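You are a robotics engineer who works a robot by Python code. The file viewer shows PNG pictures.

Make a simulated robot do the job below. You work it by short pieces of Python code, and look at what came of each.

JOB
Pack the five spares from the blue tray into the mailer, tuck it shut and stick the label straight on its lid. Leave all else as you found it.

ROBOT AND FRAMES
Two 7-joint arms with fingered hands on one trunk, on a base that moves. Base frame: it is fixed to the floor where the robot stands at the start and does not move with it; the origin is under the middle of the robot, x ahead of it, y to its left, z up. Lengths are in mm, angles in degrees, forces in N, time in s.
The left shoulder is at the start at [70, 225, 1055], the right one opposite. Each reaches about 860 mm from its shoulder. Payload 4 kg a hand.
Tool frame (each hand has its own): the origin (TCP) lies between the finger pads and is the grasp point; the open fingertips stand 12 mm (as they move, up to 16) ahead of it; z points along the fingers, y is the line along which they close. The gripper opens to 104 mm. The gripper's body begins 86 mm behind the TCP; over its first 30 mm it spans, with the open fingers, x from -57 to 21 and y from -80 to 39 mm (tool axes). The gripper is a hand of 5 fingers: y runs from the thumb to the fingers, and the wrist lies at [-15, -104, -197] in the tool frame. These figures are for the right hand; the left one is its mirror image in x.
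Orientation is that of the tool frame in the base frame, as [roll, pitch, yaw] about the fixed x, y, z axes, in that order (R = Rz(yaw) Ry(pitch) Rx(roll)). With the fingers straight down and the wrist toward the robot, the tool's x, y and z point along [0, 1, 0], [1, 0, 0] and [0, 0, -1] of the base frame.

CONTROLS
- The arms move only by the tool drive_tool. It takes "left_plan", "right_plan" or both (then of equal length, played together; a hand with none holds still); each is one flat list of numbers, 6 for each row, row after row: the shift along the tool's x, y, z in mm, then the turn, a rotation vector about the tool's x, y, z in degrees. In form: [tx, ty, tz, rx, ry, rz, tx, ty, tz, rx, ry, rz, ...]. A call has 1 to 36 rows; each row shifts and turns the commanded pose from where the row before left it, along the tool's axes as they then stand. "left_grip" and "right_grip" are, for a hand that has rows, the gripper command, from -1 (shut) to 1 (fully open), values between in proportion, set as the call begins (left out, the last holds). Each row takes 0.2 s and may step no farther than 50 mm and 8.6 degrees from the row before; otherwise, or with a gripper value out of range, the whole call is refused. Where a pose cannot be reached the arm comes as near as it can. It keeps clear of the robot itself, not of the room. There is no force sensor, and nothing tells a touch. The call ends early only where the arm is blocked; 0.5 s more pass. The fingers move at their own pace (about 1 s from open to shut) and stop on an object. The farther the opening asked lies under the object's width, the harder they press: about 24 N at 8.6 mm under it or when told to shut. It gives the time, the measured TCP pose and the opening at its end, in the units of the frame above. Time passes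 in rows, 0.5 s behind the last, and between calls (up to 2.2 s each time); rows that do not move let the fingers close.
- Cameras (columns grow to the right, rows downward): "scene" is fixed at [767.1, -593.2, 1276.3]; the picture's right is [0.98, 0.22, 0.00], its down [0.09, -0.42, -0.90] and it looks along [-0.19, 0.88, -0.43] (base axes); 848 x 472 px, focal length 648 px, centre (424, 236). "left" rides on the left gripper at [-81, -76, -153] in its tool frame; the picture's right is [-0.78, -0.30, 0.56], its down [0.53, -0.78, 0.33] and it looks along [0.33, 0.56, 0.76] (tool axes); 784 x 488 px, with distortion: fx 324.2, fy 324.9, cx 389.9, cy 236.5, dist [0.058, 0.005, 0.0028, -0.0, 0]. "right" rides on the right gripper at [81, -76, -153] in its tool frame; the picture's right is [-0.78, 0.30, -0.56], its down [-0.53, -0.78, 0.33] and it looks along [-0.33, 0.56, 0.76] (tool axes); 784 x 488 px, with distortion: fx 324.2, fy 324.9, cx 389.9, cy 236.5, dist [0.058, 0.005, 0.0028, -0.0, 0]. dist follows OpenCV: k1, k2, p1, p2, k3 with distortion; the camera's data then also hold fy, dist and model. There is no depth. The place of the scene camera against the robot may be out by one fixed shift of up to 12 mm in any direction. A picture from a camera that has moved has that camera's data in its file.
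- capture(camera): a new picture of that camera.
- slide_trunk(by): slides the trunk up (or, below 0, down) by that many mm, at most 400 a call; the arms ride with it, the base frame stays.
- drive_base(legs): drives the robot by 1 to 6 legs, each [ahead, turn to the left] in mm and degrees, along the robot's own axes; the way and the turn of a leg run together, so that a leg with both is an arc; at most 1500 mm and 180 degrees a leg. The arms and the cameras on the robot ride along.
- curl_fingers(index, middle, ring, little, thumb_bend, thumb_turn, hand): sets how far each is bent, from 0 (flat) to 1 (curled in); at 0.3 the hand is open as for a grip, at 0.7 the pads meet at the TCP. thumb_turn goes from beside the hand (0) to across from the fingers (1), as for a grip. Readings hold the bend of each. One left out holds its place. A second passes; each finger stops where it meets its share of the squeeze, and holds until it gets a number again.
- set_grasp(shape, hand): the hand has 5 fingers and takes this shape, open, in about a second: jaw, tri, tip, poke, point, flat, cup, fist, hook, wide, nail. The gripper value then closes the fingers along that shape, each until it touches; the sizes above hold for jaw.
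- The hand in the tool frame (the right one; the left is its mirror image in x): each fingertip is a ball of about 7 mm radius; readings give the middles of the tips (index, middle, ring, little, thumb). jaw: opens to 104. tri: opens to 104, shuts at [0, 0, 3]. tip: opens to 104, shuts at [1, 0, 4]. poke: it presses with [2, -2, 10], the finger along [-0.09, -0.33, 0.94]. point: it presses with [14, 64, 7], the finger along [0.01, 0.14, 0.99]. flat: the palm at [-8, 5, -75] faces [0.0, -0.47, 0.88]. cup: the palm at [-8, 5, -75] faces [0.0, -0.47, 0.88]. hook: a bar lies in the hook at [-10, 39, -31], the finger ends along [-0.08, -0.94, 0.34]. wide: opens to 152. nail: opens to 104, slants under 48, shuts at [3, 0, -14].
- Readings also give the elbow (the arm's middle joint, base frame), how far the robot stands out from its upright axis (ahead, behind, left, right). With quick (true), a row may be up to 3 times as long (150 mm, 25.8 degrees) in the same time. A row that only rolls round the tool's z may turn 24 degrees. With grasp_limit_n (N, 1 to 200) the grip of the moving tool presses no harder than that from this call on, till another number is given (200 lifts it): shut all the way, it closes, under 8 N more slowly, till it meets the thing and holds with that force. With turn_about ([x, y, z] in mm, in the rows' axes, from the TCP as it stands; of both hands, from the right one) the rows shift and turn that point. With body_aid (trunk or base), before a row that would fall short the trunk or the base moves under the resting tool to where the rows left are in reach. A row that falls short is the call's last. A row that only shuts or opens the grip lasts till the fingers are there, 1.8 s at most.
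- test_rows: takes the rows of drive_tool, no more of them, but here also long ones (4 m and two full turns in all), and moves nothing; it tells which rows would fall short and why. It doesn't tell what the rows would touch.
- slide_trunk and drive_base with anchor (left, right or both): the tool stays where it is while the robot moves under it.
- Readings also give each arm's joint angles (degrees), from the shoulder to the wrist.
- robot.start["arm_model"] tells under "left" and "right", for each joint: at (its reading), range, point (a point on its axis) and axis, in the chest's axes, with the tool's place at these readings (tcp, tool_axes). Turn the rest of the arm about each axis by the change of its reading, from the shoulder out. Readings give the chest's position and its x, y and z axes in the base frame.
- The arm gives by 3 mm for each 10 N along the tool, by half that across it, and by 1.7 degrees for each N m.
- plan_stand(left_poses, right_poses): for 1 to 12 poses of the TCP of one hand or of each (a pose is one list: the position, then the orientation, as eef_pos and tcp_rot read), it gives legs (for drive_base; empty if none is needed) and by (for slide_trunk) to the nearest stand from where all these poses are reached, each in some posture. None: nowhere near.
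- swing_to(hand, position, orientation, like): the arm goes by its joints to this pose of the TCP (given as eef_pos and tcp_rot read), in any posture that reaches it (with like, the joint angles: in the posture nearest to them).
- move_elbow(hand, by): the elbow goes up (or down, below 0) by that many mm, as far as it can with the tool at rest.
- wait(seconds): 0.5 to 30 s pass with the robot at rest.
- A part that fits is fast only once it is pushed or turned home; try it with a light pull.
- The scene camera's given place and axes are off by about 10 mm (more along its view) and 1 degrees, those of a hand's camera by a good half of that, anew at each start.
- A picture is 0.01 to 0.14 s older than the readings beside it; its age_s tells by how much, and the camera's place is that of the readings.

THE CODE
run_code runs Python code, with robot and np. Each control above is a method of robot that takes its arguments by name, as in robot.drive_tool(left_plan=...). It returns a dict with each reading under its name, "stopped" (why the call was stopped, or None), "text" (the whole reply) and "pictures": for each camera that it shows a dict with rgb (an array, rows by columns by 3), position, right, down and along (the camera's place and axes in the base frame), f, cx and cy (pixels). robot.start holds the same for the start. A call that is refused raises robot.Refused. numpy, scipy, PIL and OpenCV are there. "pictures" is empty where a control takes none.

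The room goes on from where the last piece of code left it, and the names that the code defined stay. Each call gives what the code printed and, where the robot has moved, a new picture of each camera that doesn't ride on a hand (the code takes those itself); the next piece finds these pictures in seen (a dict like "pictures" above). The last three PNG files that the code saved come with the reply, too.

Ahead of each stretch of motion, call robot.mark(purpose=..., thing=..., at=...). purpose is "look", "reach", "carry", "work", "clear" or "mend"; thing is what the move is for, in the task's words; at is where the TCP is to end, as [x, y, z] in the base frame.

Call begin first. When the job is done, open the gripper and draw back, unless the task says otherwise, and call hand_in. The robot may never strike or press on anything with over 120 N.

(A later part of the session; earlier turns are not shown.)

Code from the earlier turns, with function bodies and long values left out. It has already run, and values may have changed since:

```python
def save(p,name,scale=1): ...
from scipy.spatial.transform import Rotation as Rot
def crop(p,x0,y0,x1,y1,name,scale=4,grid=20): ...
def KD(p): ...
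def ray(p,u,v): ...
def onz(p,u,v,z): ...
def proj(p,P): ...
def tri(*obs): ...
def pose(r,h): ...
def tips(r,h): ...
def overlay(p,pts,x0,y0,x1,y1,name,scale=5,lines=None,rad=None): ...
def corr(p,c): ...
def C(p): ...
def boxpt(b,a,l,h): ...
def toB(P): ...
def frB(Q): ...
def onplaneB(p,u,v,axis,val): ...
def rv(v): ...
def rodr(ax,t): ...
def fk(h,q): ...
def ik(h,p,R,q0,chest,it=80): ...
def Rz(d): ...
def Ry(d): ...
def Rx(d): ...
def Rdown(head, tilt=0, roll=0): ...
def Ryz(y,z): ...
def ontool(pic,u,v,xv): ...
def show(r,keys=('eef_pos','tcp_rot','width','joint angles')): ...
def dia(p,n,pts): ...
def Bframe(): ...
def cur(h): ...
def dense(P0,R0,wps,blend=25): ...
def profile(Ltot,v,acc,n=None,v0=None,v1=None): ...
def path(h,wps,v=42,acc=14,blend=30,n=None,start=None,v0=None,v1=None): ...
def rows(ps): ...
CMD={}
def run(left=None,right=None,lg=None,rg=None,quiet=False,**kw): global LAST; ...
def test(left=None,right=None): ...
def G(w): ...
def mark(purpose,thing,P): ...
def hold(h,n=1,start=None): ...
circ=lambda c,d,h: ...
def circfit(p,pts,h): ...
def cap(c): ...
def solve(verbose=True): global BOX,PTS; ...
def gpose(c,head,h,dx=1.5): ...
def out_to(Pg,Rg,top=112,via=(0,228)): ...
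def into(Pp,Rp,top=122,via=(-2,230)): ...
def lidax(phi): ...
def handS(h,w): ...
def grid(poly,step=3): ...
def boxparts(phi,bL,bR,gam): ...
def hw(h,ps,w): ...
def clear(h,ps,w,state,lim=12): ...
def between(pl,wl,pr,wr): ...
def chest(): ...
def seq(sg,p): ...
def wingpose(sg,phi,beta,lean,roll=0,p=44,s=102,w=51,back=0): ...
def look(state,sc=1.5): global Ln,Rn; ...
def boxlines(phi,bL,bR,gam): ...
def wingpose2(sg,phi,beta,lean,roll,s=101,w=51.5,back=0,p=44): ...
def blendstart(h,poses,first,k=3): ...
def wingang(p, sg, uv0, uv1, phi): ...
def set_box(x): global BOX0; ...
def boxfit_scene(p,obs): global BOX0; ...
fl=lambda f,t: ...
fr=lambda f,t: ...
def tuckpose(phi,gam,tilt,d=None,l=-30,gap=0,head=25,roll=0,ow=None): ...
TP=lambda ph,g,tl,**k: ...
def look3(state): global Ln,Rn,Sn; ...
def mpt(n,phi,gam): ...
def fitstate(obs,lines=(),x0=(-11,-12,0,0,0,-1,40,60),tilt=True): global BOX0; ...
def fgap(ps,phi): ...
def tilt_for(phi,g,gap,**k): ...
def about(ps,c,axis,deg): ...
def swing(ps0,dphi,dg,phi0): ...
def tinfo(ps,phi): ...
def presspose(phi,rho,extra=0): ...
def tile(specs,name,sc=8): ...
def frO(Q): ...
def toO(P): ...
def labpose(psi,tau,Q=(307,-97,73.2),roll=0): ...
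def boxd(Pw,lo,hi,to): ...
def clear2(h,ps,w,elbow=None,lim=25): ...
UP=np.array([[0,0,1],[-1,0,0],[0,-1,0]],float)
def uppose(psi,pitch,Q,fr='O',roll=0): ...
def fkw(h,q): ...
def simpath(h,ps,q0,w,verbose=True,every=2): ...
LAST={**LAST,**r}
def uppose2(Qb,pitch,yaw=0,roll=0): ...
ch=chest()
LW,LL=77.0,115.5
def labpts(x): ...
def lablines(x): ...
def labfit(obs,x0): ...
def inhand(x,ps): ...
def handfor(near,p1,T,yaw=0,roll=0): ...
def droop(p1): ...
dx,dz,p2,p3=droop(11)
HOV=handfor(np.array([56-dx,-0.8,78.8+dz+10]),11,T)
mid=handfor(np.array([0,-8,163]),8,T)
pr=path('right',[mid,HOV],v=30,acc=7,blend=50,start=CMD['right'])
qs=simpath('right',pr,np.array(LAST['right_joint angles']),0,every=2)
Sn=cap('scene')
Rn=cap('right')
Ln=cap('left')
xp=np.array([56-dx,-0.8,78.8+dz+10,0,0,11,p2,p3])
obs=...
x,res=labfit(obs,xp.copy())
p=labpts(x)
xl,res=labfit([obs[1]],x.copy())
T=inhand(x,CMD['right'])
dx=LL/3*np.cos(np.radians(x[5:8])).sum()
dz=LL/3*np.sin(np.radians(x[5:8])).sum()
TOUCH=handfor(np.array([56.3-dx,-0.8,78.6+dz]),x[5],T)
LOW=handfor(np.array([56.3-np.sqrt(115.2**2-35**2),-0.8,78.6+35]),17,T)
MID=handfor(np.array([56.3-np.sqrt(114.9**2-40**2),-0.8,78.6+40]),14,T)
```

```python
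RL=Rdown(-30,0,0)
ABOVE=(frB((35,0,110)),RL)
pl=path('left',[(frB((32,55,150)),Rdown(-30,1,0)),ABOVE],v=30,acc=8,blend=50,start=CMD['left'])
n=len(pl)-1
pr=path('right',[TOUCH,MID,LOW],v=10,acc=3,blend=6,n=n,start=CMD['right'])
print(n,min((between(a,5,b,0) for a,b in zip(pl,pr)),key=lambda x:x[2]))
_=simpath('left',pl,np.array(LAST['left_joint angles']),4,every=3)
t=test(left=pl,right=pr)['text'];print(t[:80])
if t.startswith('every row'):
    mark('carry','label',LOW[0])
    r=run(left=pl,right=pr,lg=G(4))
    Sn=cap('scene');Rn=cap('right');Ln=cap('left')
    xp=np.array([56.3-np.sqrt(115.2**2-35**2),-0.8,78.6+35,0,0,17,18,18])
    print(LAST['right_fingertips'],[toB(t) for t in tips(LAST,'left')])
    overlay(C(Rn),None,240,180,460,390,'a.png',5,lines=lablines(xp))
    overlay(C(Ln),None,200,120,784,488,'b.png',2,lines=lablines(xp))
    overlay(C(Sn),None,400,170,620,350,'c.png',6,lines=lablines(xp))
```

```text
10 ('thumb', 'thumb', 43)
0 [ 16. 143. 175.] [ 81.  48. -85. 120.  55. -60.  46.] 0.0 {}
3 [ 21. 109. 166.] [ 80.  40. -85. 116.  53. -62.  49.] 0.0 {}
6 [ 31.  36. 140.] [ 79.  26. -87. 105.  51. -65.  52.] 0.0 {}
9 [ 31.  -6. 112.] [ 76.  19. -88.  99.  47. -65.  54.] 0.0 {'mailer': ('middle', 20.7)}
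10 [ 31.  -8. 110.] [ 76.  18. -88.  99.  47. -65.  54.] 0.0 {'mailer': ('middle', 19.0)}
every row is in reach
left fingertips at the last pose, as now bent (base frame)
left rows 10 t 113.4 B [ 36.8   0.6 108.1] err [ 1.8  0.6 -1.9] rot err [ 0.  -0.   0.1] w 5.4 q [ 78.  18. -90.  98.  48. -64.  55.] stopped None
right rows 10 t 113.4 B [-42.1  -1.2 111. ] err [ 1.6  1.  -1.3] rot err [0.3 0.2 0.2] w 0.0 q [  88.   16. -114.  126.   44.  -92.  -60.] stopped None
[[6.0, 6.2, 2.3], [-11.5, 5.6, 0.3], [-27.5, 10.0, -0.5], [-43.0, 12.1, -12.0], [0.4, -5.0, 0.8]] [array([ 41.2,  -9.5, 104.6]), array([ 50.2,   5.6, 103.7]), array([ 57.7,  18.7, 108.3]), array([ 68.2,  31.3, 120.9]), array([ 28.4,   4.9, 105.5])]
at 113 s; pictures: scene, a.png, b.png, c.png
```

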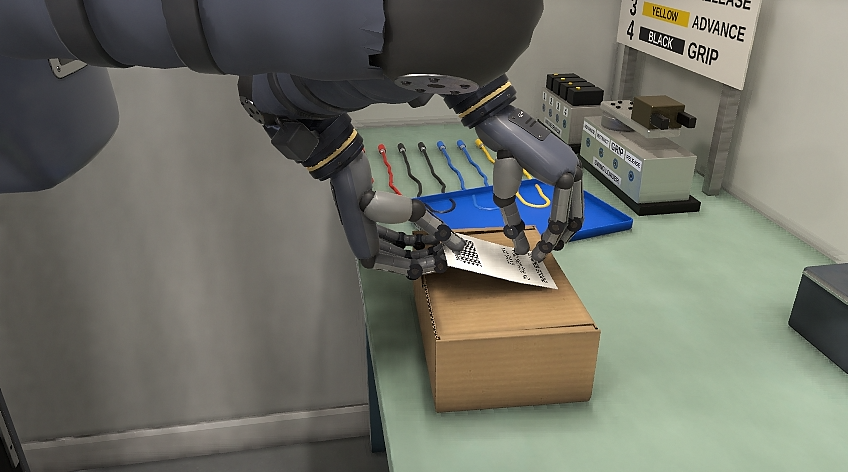

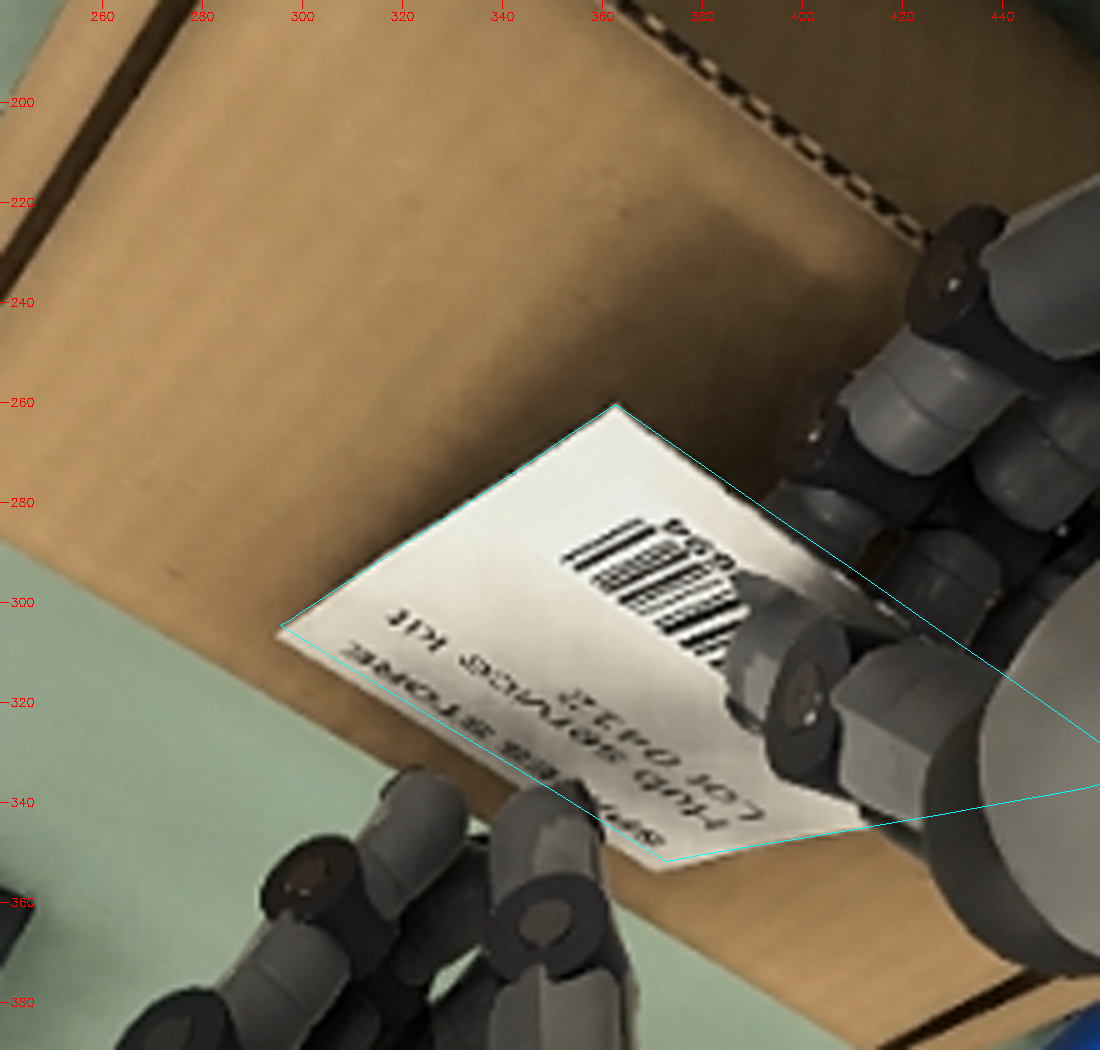

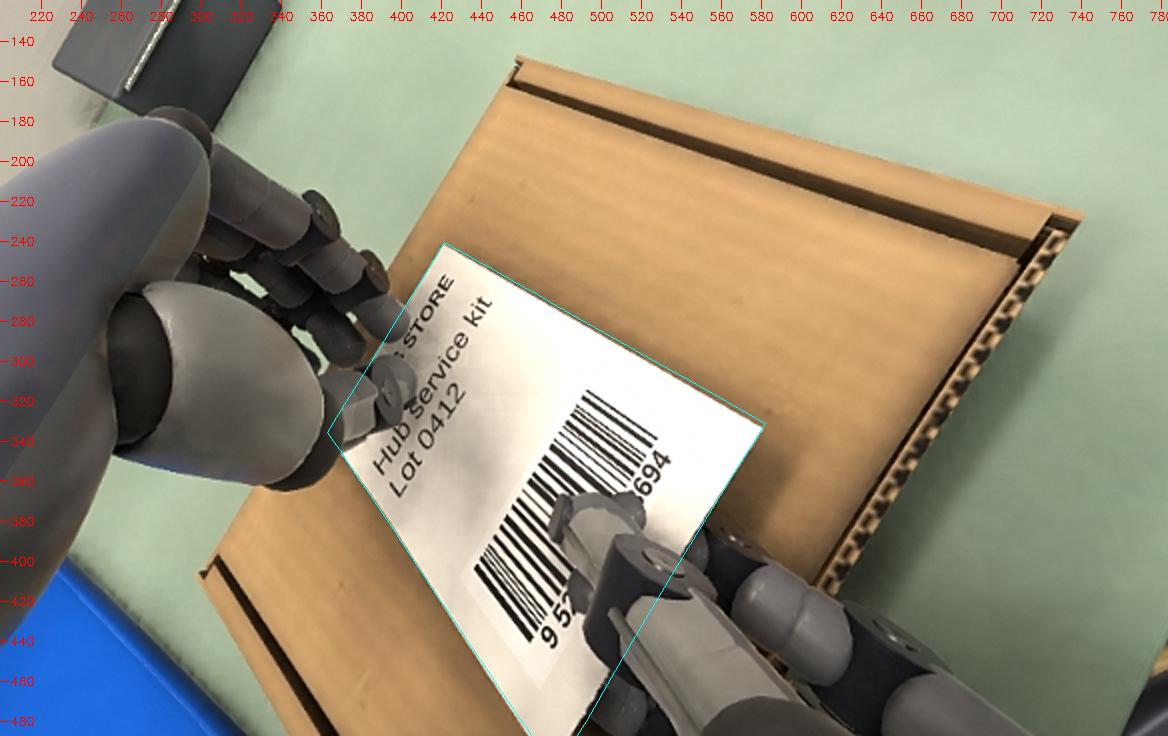

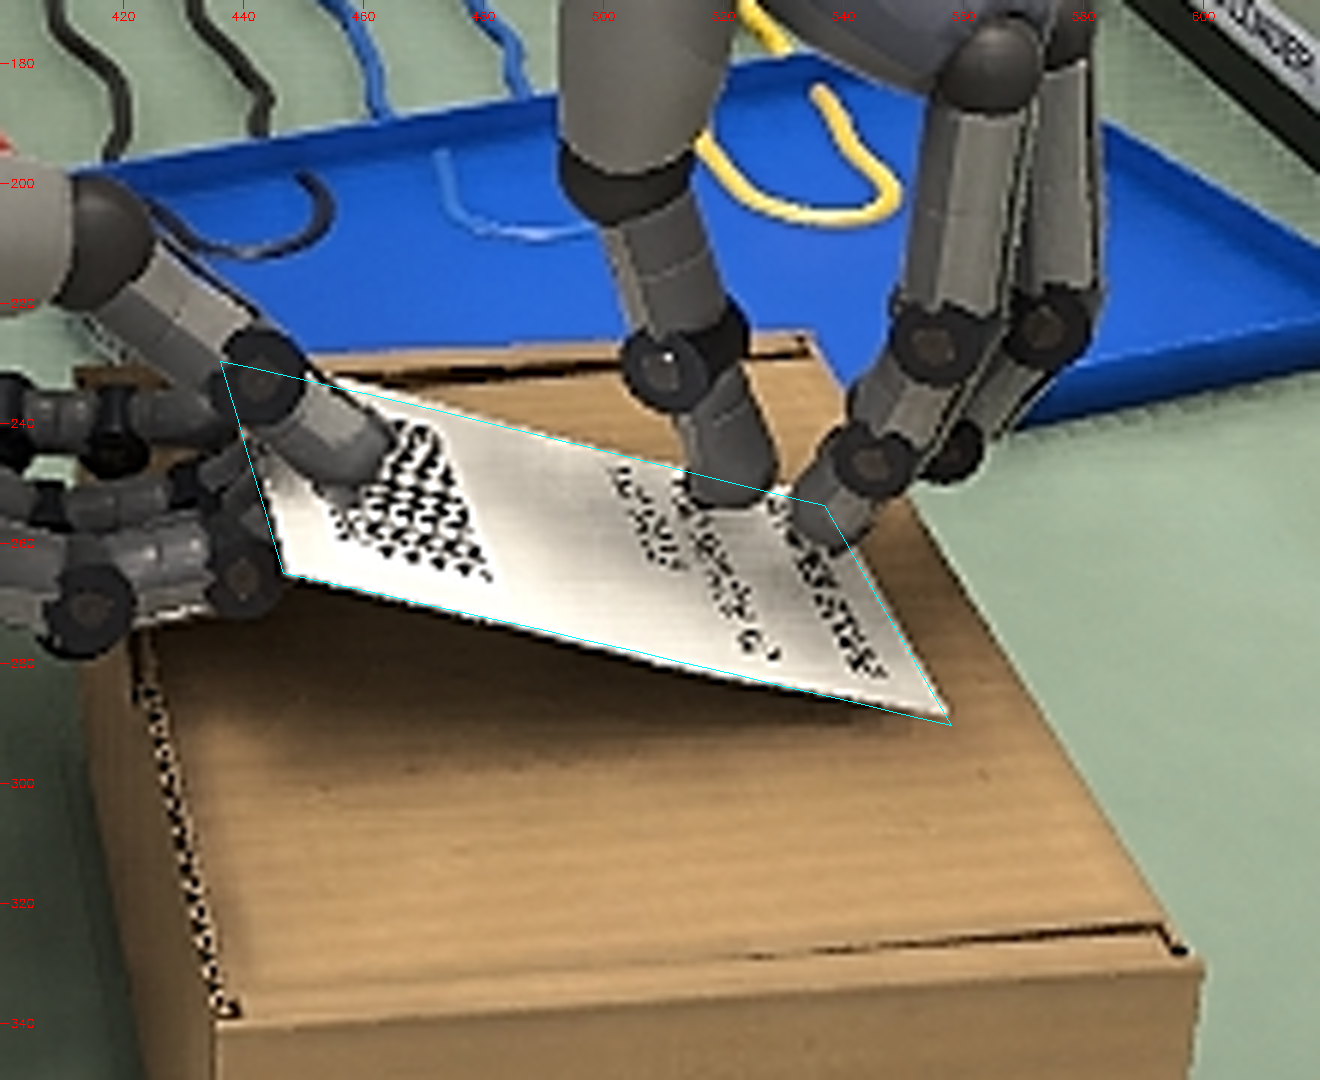

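```python
LOW2=handfor(np.array([-53.2,-0.8,112.2]),24,T);print(clear2('right',LOW2,0))
PRESS=(frB((34,-0.5,86.8)),RL)
pl=path('left',[PRESS],v=6,acc=2.5,start=CMD['left']);n=len(pl)-1
pr=path('right',[LOW2],n=n,start=CMD['right'])
pl+= [pl[-1]]*2;pr+=[pr[-1]]*2
mark('work','label',PRESS[0])
r=run(left=pl,right=pr)
Sn=cap('scene');Rn=cap('right');Ln=cap('left')
FLAT=np.array([-59,-0.8,76.2,0,0,-1.35,-1.35,-1.35])
print(LAST['right_fingertips'],[toB(t) for t in tips(LAST,'left')],LAST['left_bend'])
overlay(C(Rn),None,240,180,460,390,'a.png',5,lines=lablines(FLAT))
overlay(C(Ln),None,200,120,784,488,'b.png',2,lines=lablines(FLAT))
overlay(C(Sn),None,400,170,620,350,'c.png',6,lines=lablines(FLAT))
```

```text
{'mailer': ('middle', 5.1)}
left rows 9 t 115.7 B [34.3 -0.9 91.5] err [ 0.3 -0.4  4.7] rot err [-0.4 -0.   0.1] w 3.2 q [ 75.  18. -91.  98.  46. -63.  55.] stopped None
right rows 9 t 115.7 B [-42.2  -1.  107.8] err [ 1.5  1.3 -1.9] rot err [0.1 0.1 0.1] w 0.0 q [  89.   19. -111.  124.   52.  -88.  -66.] stopped None
[[6.0, 6.2, 2.3], [-11.5, 5.6, 0.3], [-27.5, 10.0, -0.5], [-43.0, 12.1, -12.0], [0.4, -5.0, 0.8]] [array([ 38.8, -10.2,  87.6]), array([47.7,  4. , 87.1]), array([55.2, 17.1, 91.7]), array([ 65.7,  29.8, 104.3]), array([25.8,  4.5, 88.6])] [0.69, 0.69, 0.69, 0.69, 0.69, 1.0]
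at 116 s; pictures: scene, a.png, b.png, c.png
```

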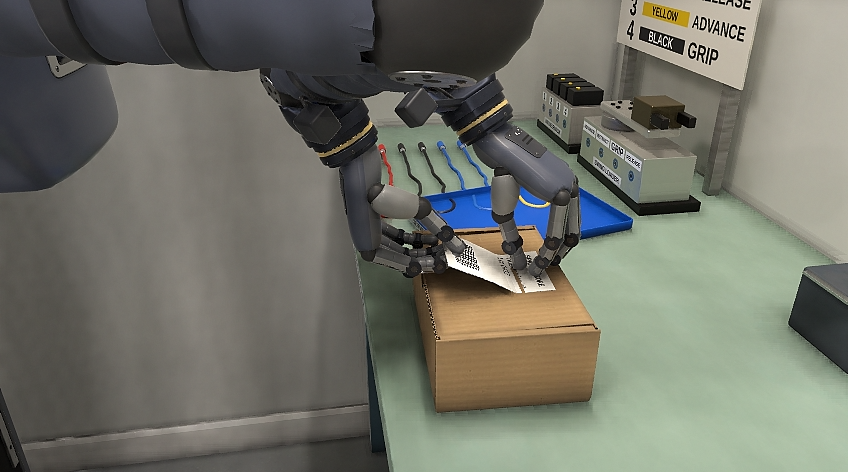

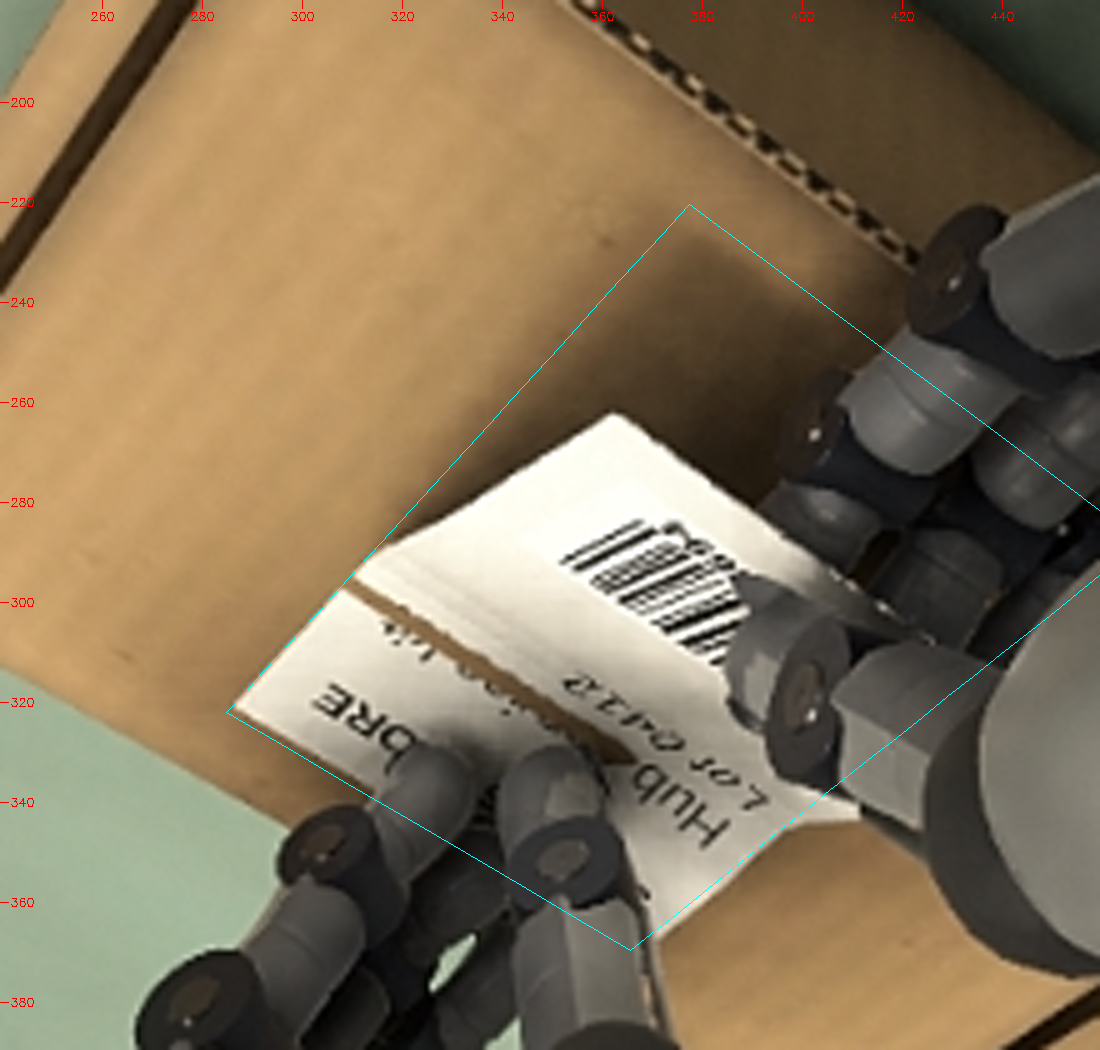

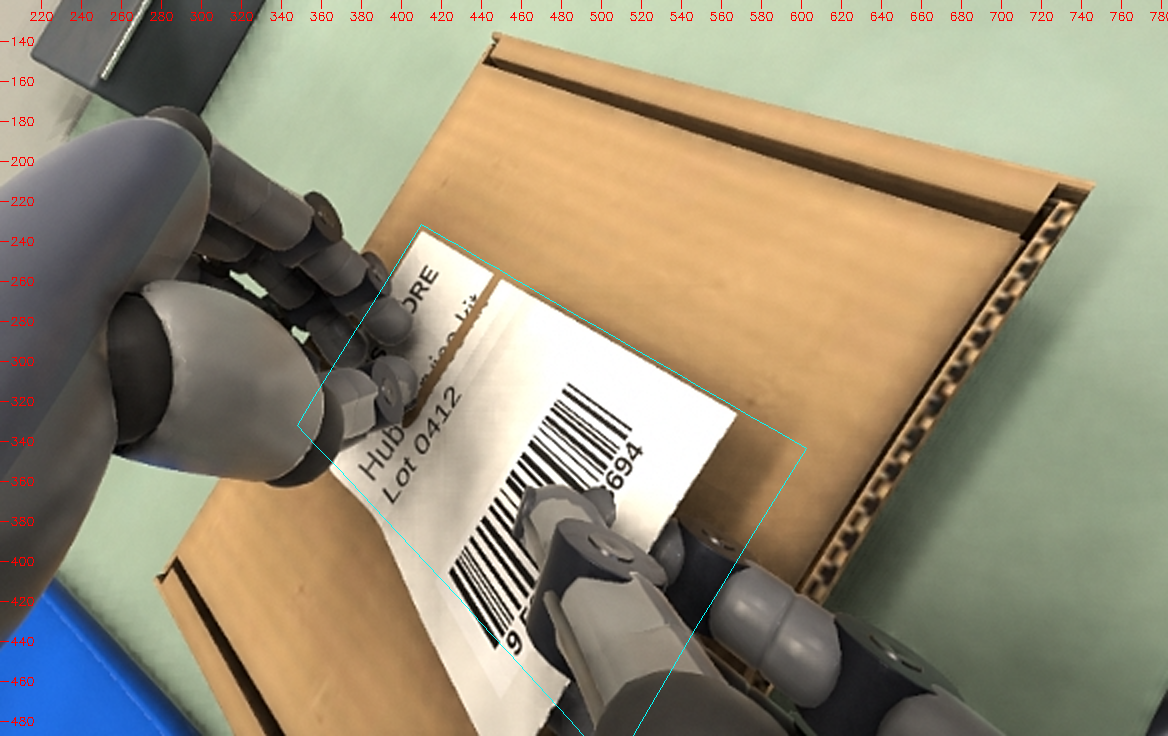

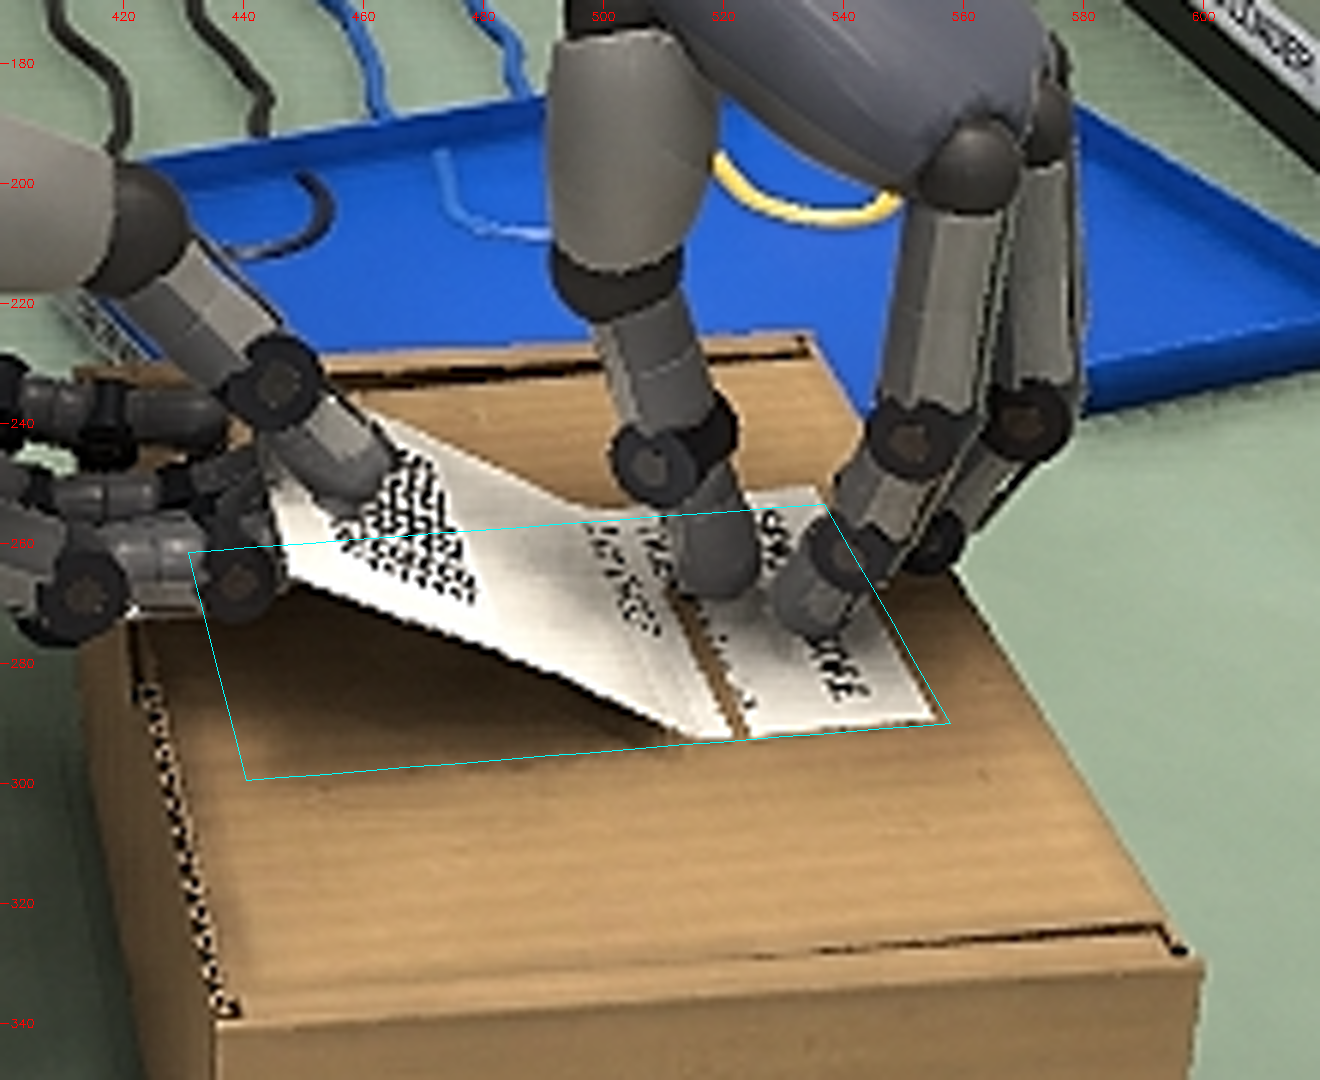

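```python
P0,R0=CMD['right'];Rb=Bframe()[1]
ch=chest();qR=np.array(LAST['right_joint angles'])
for Qb,pit,yaw,roll in(((-95,-200,135),30,0,0),((-90,-220,130),35,0,-30),((-80,-230,130),40,10,-40),((-80,-230,130),40,10,40)):
    ps=uppose2(Qb,pit,yaw,roll);q,e,Pj=ik('right',ps[0],ps[1],qR,ch);print(Qb,pit,yaw,roll,np.round(q),round(e,1),np.round(toO(Pj[3])),clear2('right',ps,104,Pj[3],lim=60),between((frB((-43,0,88)),RL),4,ps,104))
```

```text
(-95, -200, 135) 30 0 0 [  84.   73. -104.  144.   50.  -79.  -95.] 37.5 [-316. -474.  376.] {} ('cam', 'palm3', 90)
(-90, -220, 130) 35 0 -30 [  92.   62. -114.  144.   51.  -95. -111.] 12.5 [-259. -447.  390.] {} ('cam', 'wrist', 76)
(-80, -230, 130) 40 10 -40 [  95.   65. -117.  144.   48.  -94. -133.] 6.3 [-277. -458.  396.] {} ('cam', 'wrist', 90)
(-80, -230, 130) 40 10 40 [  95.   91. -110.  134.   88.  -51. -117.] 0.0 [-419. -495.  386.] {} ('cam', 'little', 136)
at 116 s; pictures: none, as the robot has not moved
```

```python
for Qb,pit,yaw,roll in(((-20,-230,140),35,0,0),((-20,-230,140),40,0,30),((-30,-230,140),45,10,45),((-30,-230,150),50,15,60),((-50,-220,140),45,15,50)):
    ps=uppose2(Qb,pit,yaw,roll);q,e,Pj=ik('right',ps[0],ps[1],qR,ch);print(Qb,pit,yaw,roll,np.round(q),round(e,1),np.round(toO(Pj[3])),clear2('right',ps,104,Pj[3],lim=80),between((frB((-43,0,88)),RL),4,ps,104))
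up=np.array([0,0,1.])
PARK=uppose2((-30,-225,140),42,8,35)
w=[(P0+up*2.5,R0),(P0+up*3+Rb@np.array([-22,0,0]),R0),(P0+up*6+Rb@np.array([-52,-4,0]),R0)]
pr1=path('right',w,v=12,acc=4,blend=4,start=CMD['right'],v0=1.5,v1=12)
mid=uppose2((-100,-110,128),32,3,14)
pr2=path('right',[mid,PARK],v=36,acc=9,blend=70,start=pr1[-1],v0=18)
pr=[pr1[0]]+[(P0+up*1.0,R0)]+pr1[1:]+pr2[1:]
print(len(pr)-1)
_=simpath('right',pr,qR,14,every=2)
print(min((between(cur('left'),4,b,14) for b in pr),key=lambda x:x[2]))
print(test(right=pr)['text'][:200])
```

```text
(-20, -230, 140) 35 0 0 [ 103.   70. -116.  132.   67.  -70. -110.] 0.0 [-303. -469.  412.] {'mailer': ('little', 76.1)} ('cam', 'palm3', 128)
(-20, -230, 140) 40 0 30 [  97.   78. -107.  127.   82.  -56. -105.] 0.0 [-348. -485.  396.] {'mailer': ('ring', 68.0)} ('index', 'little', 130)
(-30, -230, 140) 45 10 45 [  95.   82. -105.  122.  100.  -54. -117.] 0.3 [-368. -489.  392.] {'mailer': ('ring', 71.0)} ('index', 'little', 131)
(-30, -230, 150) 50 15 60 [  91.   83. -101.  118.  113.  -55. -118.] 0.0 [-372. -490.  390.] {} ('index', 'little', 127)
(-50, -220, 140) 45 15 50 [  93.   85. -105.  125.  103.  -52. -121.] 0.0 [-383. -492.  390.] {'mailer': ('ring', 65.8)} ('index', 'little', 131)
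18
0 [-47.  -5. 110.] [  89.   19. -111.  124.   52.  -88.  -66.] 0.0 {'mailer': ('middle', 1.6)}
2 [-48.  -5. 111.] [  89.   19. -111.  124.   52.  -88.  -66.] 0.0 {'mailer': ('middle', 2.6)}
4 [-59.  -5. 112.] [  89.   19. -111.  126.   52.  -89.  -65.] 0.0 {'mailer': ('middle', 7.1)}
6 [-79.  -5. 114.] [  89.   18. -111.  129.   52.  -92.  -61.] 0.0 {'mailer': ('middle', 12.2)}
8 [-99.  -6. 116.] [  89.   16. -111.  132.   52.  -94.  -57.] 0.0 {'mailer': ('middle', 25.6)}
10 [-104.  -48.  121.] [  90.   30. -112.  140.   50.  -87.  -59.] 0.0 {'mailer': ('middle', 31.9)}
12 [-103. -113.  129.] [  91.   55. -109.  144.   52.  -72.  -73.] 7.2 {}
14 [ -79. -174.  135.] [  93.   73. -107.  138.   69.  -59.  -94.] 0.0 {}
16 [ -56. -217.  140.] [  92.   79. -103.  129.   86.  -57. -111.] 0.0 {}
18 [ -49. -230.  141.] [  91.   81. -101.  126.   91.  -57. -115.] 0.0 {}
('cam', 'wrist', 27)
right hand would fall short: row 12 (row 12: joint 4 at its end (1 is at the shoulder); short by 22.0 mm and 4.0 degrees; another posture of the arm reaches the last pose; with body_aid the robot look
at 116 s; pictures: scene
```

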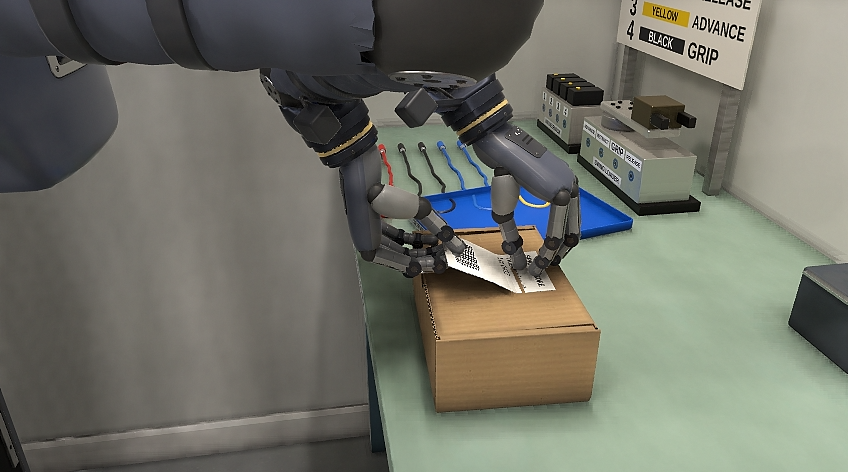

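```python
PARK=uppose2((-20,-230,150),45,5,20)
w=[(P0+up*2.5,R0),(P0+up*3+Rb@np.array([-22,0,0]),R0),(P0+up*5+Rb@np.array([-42,-3,0]),R0)]
pr1=path('right',w,v=11,acc=4,blend=4,start=CMD['right'],v0=1.5,v1=9)
mid=uppose2((-72,-75,128),36,0,5)
pr2=path('right',[mid,PARK],v=36,acc=9,blend=60,start=pr1[-1],v0=16)
pr=[pr1[0]]+[(P0+up*1.0,R0)]+pr1[1:]+pr2[1:]
print(len(pr)-1)
_=simpath('right',pr,qR,14,every=1)
print([between(cur('left'),4,b,14) for b in pr][::2])
print(test(right=pr)['text'][:200])
```

```text
17
0 [-47.  -5. 110.] [  89.   19. -111.  124.   52.  -88.  -66.] 0.0 {'mailer': ('middle', 1.6)}
1 [-47.  -5. 111.] [  89.   19. -111.  124.   52.  -88.  -66.] 0.0 {'mailer': ('middle', 2.5)}
2 [-48.  -5. 111.] [  89.   19. -111.  124.   52.  -88.  -66.] 0.0 {'mailer': ('middle', 2.7)}
3 [-51.  -5. 112.] [  89.   19. -111.  125.   52.  -89.  -66.] 0.0 {'mailer': ('middle', 5.6)}
4 [-60.  -5. 112.] [  89.   19. -111.  126.   52.  -90.  -64.] 0.0 {'mailer': ('middle', 7.3)}
5 [-71.  -4. 113.] [  89.   18. -111.  128.   52.  -91.  -62.] 0.0 {'mailer': ('middle', 9.6)}
6 [-81.  -5. 114.] [  89.   18. -111.  130.   52.  -92.  -61.] 0.0 {'mailer': ('middle', 12.9)}
7 [-89.  -6. 115.] [  89.   17. -111.  131.   52.  -93.  -59.] 0.0 {'mailer': ('middle', 17.8)}
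8 [-88. -20. 118.] [  90.   22. -110.  133.   54.  -90.  -61.] 0.0 {'mailer': ('middle', 19.4)}
9 [-85. -42. 122.] [  91.   29. -109.  135.   56.  -85.  -65.] 0.0 {'mailer': ('middle', 22.7)}
10 [-81. -73. 128.] [  92.   39. -108.  136.   60.  -80.  -72.] 0.0 {'mailer': ('index', 27.2)}
11 [ -74. -106.  133.] [  94.   49. -107.  136.   65.  -75.  -81.] 0.0 {'mailer': ('index', 32.2)}
12 [ -65. -139.  138.] [  94.   57. -105.  134.   70.  -71.  -90.] 0.0 {}
13 [ -56. -172.  143.] [  95.   64. -104.  132.   76.  -69. -100.] 0.0 {}
14 [ -48. -201.  147.] [  95.   69. -103.  128.   82.  -68. -108.] 0.0 {}
15 [ -43. -221.  149.] [  95.   72. -101.  126.   86.  -69. -114.] 0.0 {}
16 [ -40. -233.  151.] [  94.   74. -100.  124.   88.  -69. -117.] 0.0 {}
17 [ -39. -236.  151.] [  93.   74.  -99.  123.   89.  -69. -118.] 0.0 {}
[('cam', 'wrist', 27), ('cam', 'wrist', 27), ('cam', 'wrist', 37), ('cam', 'wrist', 54), ('cam', 'wrist', 47), ('cam', 'wrist', 19), ('cam', 'palm3', 41), ('cam', 'palm3', 94), ('cam', 'palm3', 123)]
every row is in reach
right fingertips at the last pose, as now bent (base frame): [[755.0, -235.0, 1005.0], [751.0, -220.0, 1011.0], [745.0, -204.0, 1012.0], [733.0, -192.0, 1023.0], [762.0, -231.0,
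at 116 s; pictures: scene
```

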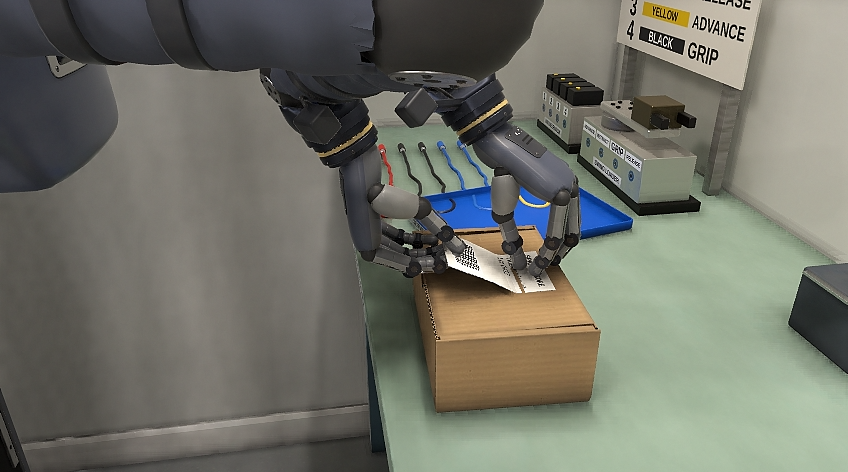

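```python
best=None
for a_,pit,hh in((-76,31,118),(-78,31,114),(-74,30,120),(-78,33,116)):
    mid=uppose2((a_,-85,hh),pit,0,3)
    pr2=path('right',[mid,PARK],v=36,acc=9,blend=50,start=pr1[-1],v0=16)
    pr=[pr1[0]]+[(P0+up*1.0,R0)]+pr1[1:]+pr2[1:]
    qs=simpath('right',pr,qR,14,verbose=False)
    d=min(between(cur('left'),4,b,14)[2] for b in pr[6:]);m=min(clear2('right',b,14,lim=999)['mailer'][1] for b in pr[7:])
    print(a_,pit,hh,max(q[3] for q in qs),d,m)
    if best is None and max(q[3] for q in qs)<141 and d>=27 and m>12: best=pr
pr=best
t=test(right=pr)['text'];print(t[:60])
if t.startswith('every row'):
    mark('clear','label',PARK[0])
    r=run(right=pr,rg=G(14))
    Sn=cap('scene');Rn=cap('right');Ln=cap('left')
    save(Rn,'a.png')
    overlay(C(Ln),None,200,120,784,488,'b.png',2,lines=lablines(FLAT))
    overlay(C(Sn),None,400,170,620,350,'c.png',6,lines=lablines(FLAT))
```

```text
-76 31 118 138.72240962133438 32 17.8
-78 31 114 138.82544813425594 33 17.3
-74 30 120 138.94096683107742 32 17.8
-78 33 116 138.0692731672904 30 17.8
every row is in reach
right fingertips at the last pose, as 
right rows 17 t 120.9 B [ -21.  -231.2  150. ] err [ 0.3  0.5 -1.4] rot err [0.2 0.1 0.1] w 14.5 q [ 100.   73. -108.  123.   89.  -66. -117.] stopped None
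at 121 s; pictures: scene, a.png, b.png, c.png
```

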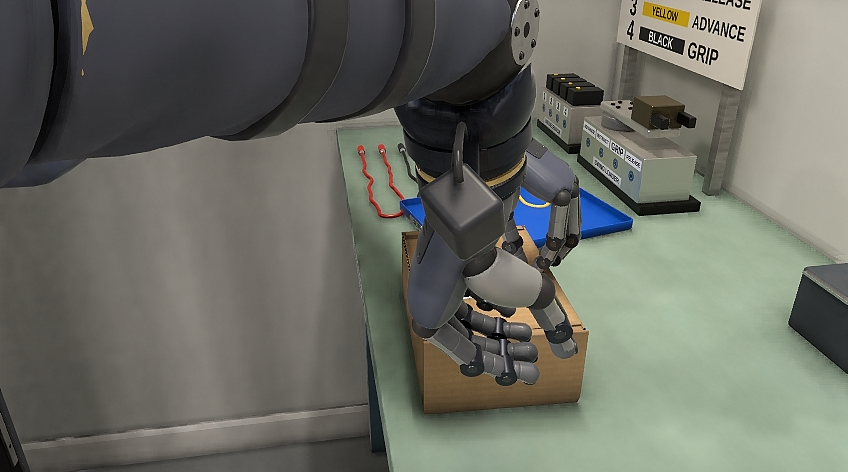

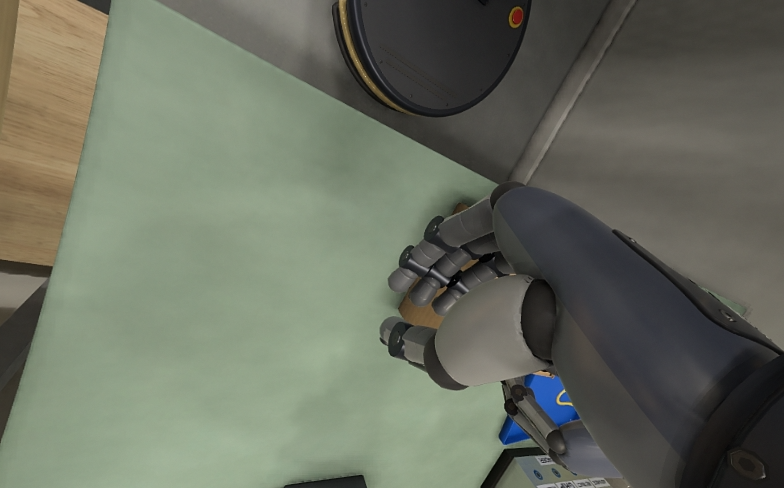

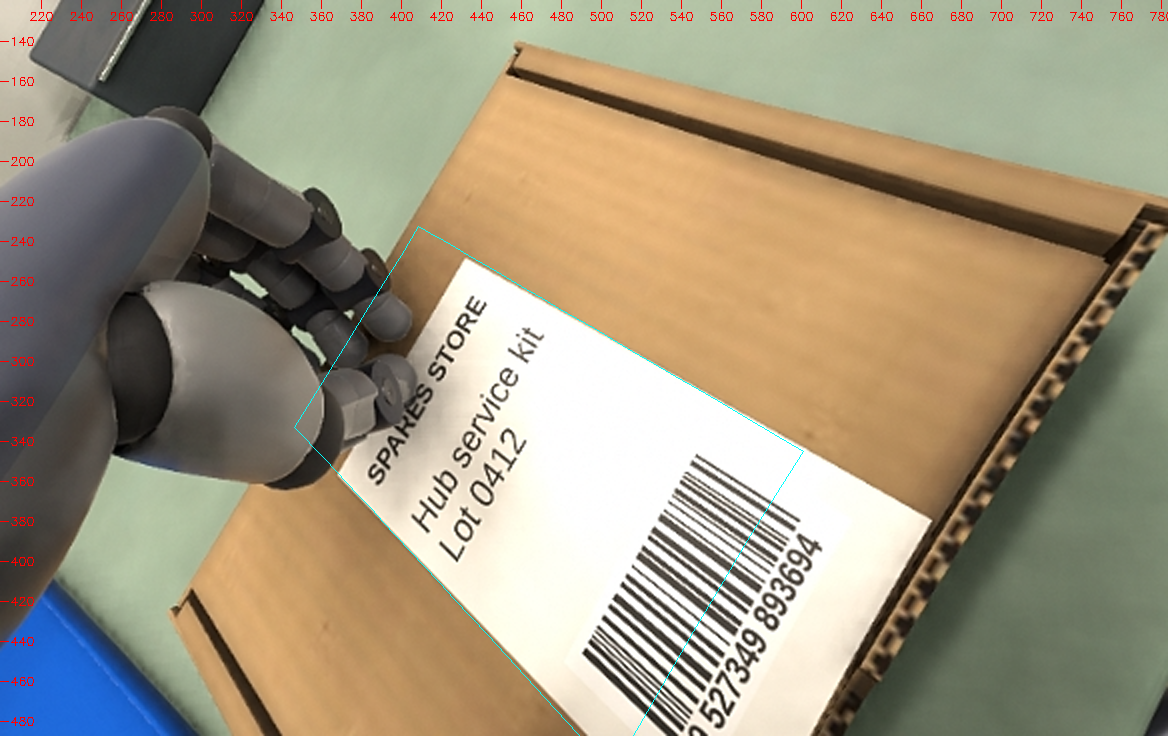

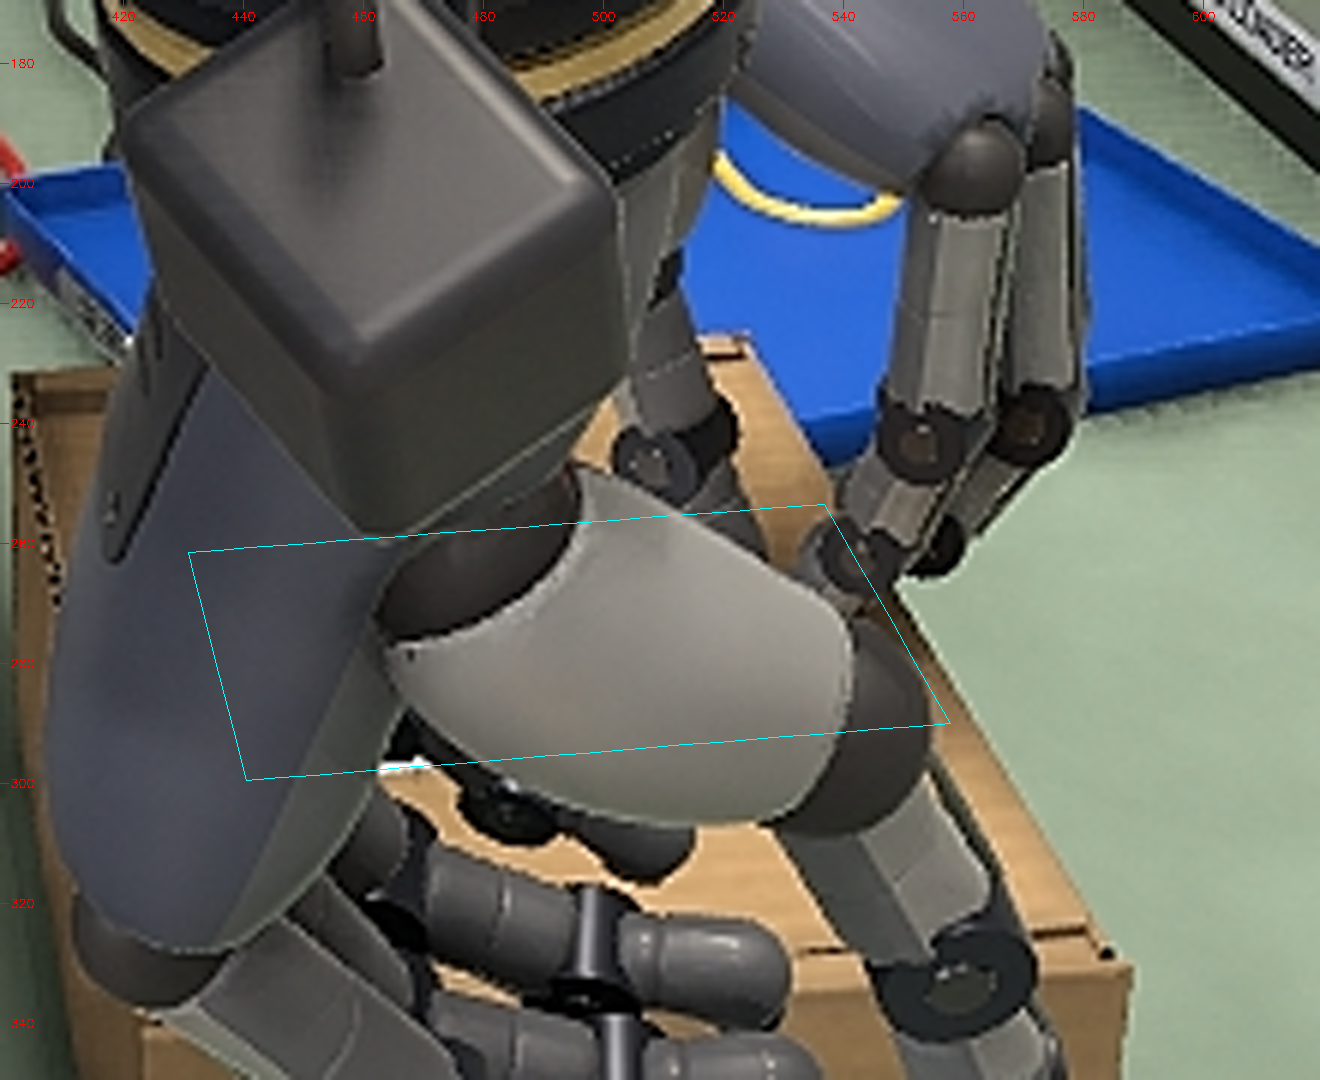

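```python
print(LAST['left_eef_pos'],toB(cur('left')[0]),toB(CMD['left'][0]),LAST['left_fingertips'],LAST['left_bend'])
save(Ln,'a.png')
crop(Ln,560,180,784,488,'b.png',4)
crop(Sn,380,210,620,420,'c.png',5)
```

```text
[732.7, 3.6, 951.0] [34.7 -2.5 89.8] [34.  -0.5 86.8] [[-6.0, 8.9, 3.9], [11.0, 9.1, 4.4], [26.1, 9.0, -0.2], [42.3, 11.8, -12.8], [0.8, -9.4, 3.4]] [0.69, 0.69, 0.69, 0.69, 0.68, 1.0]
at 121 s; pictures: a.png, b.png, c.png
```

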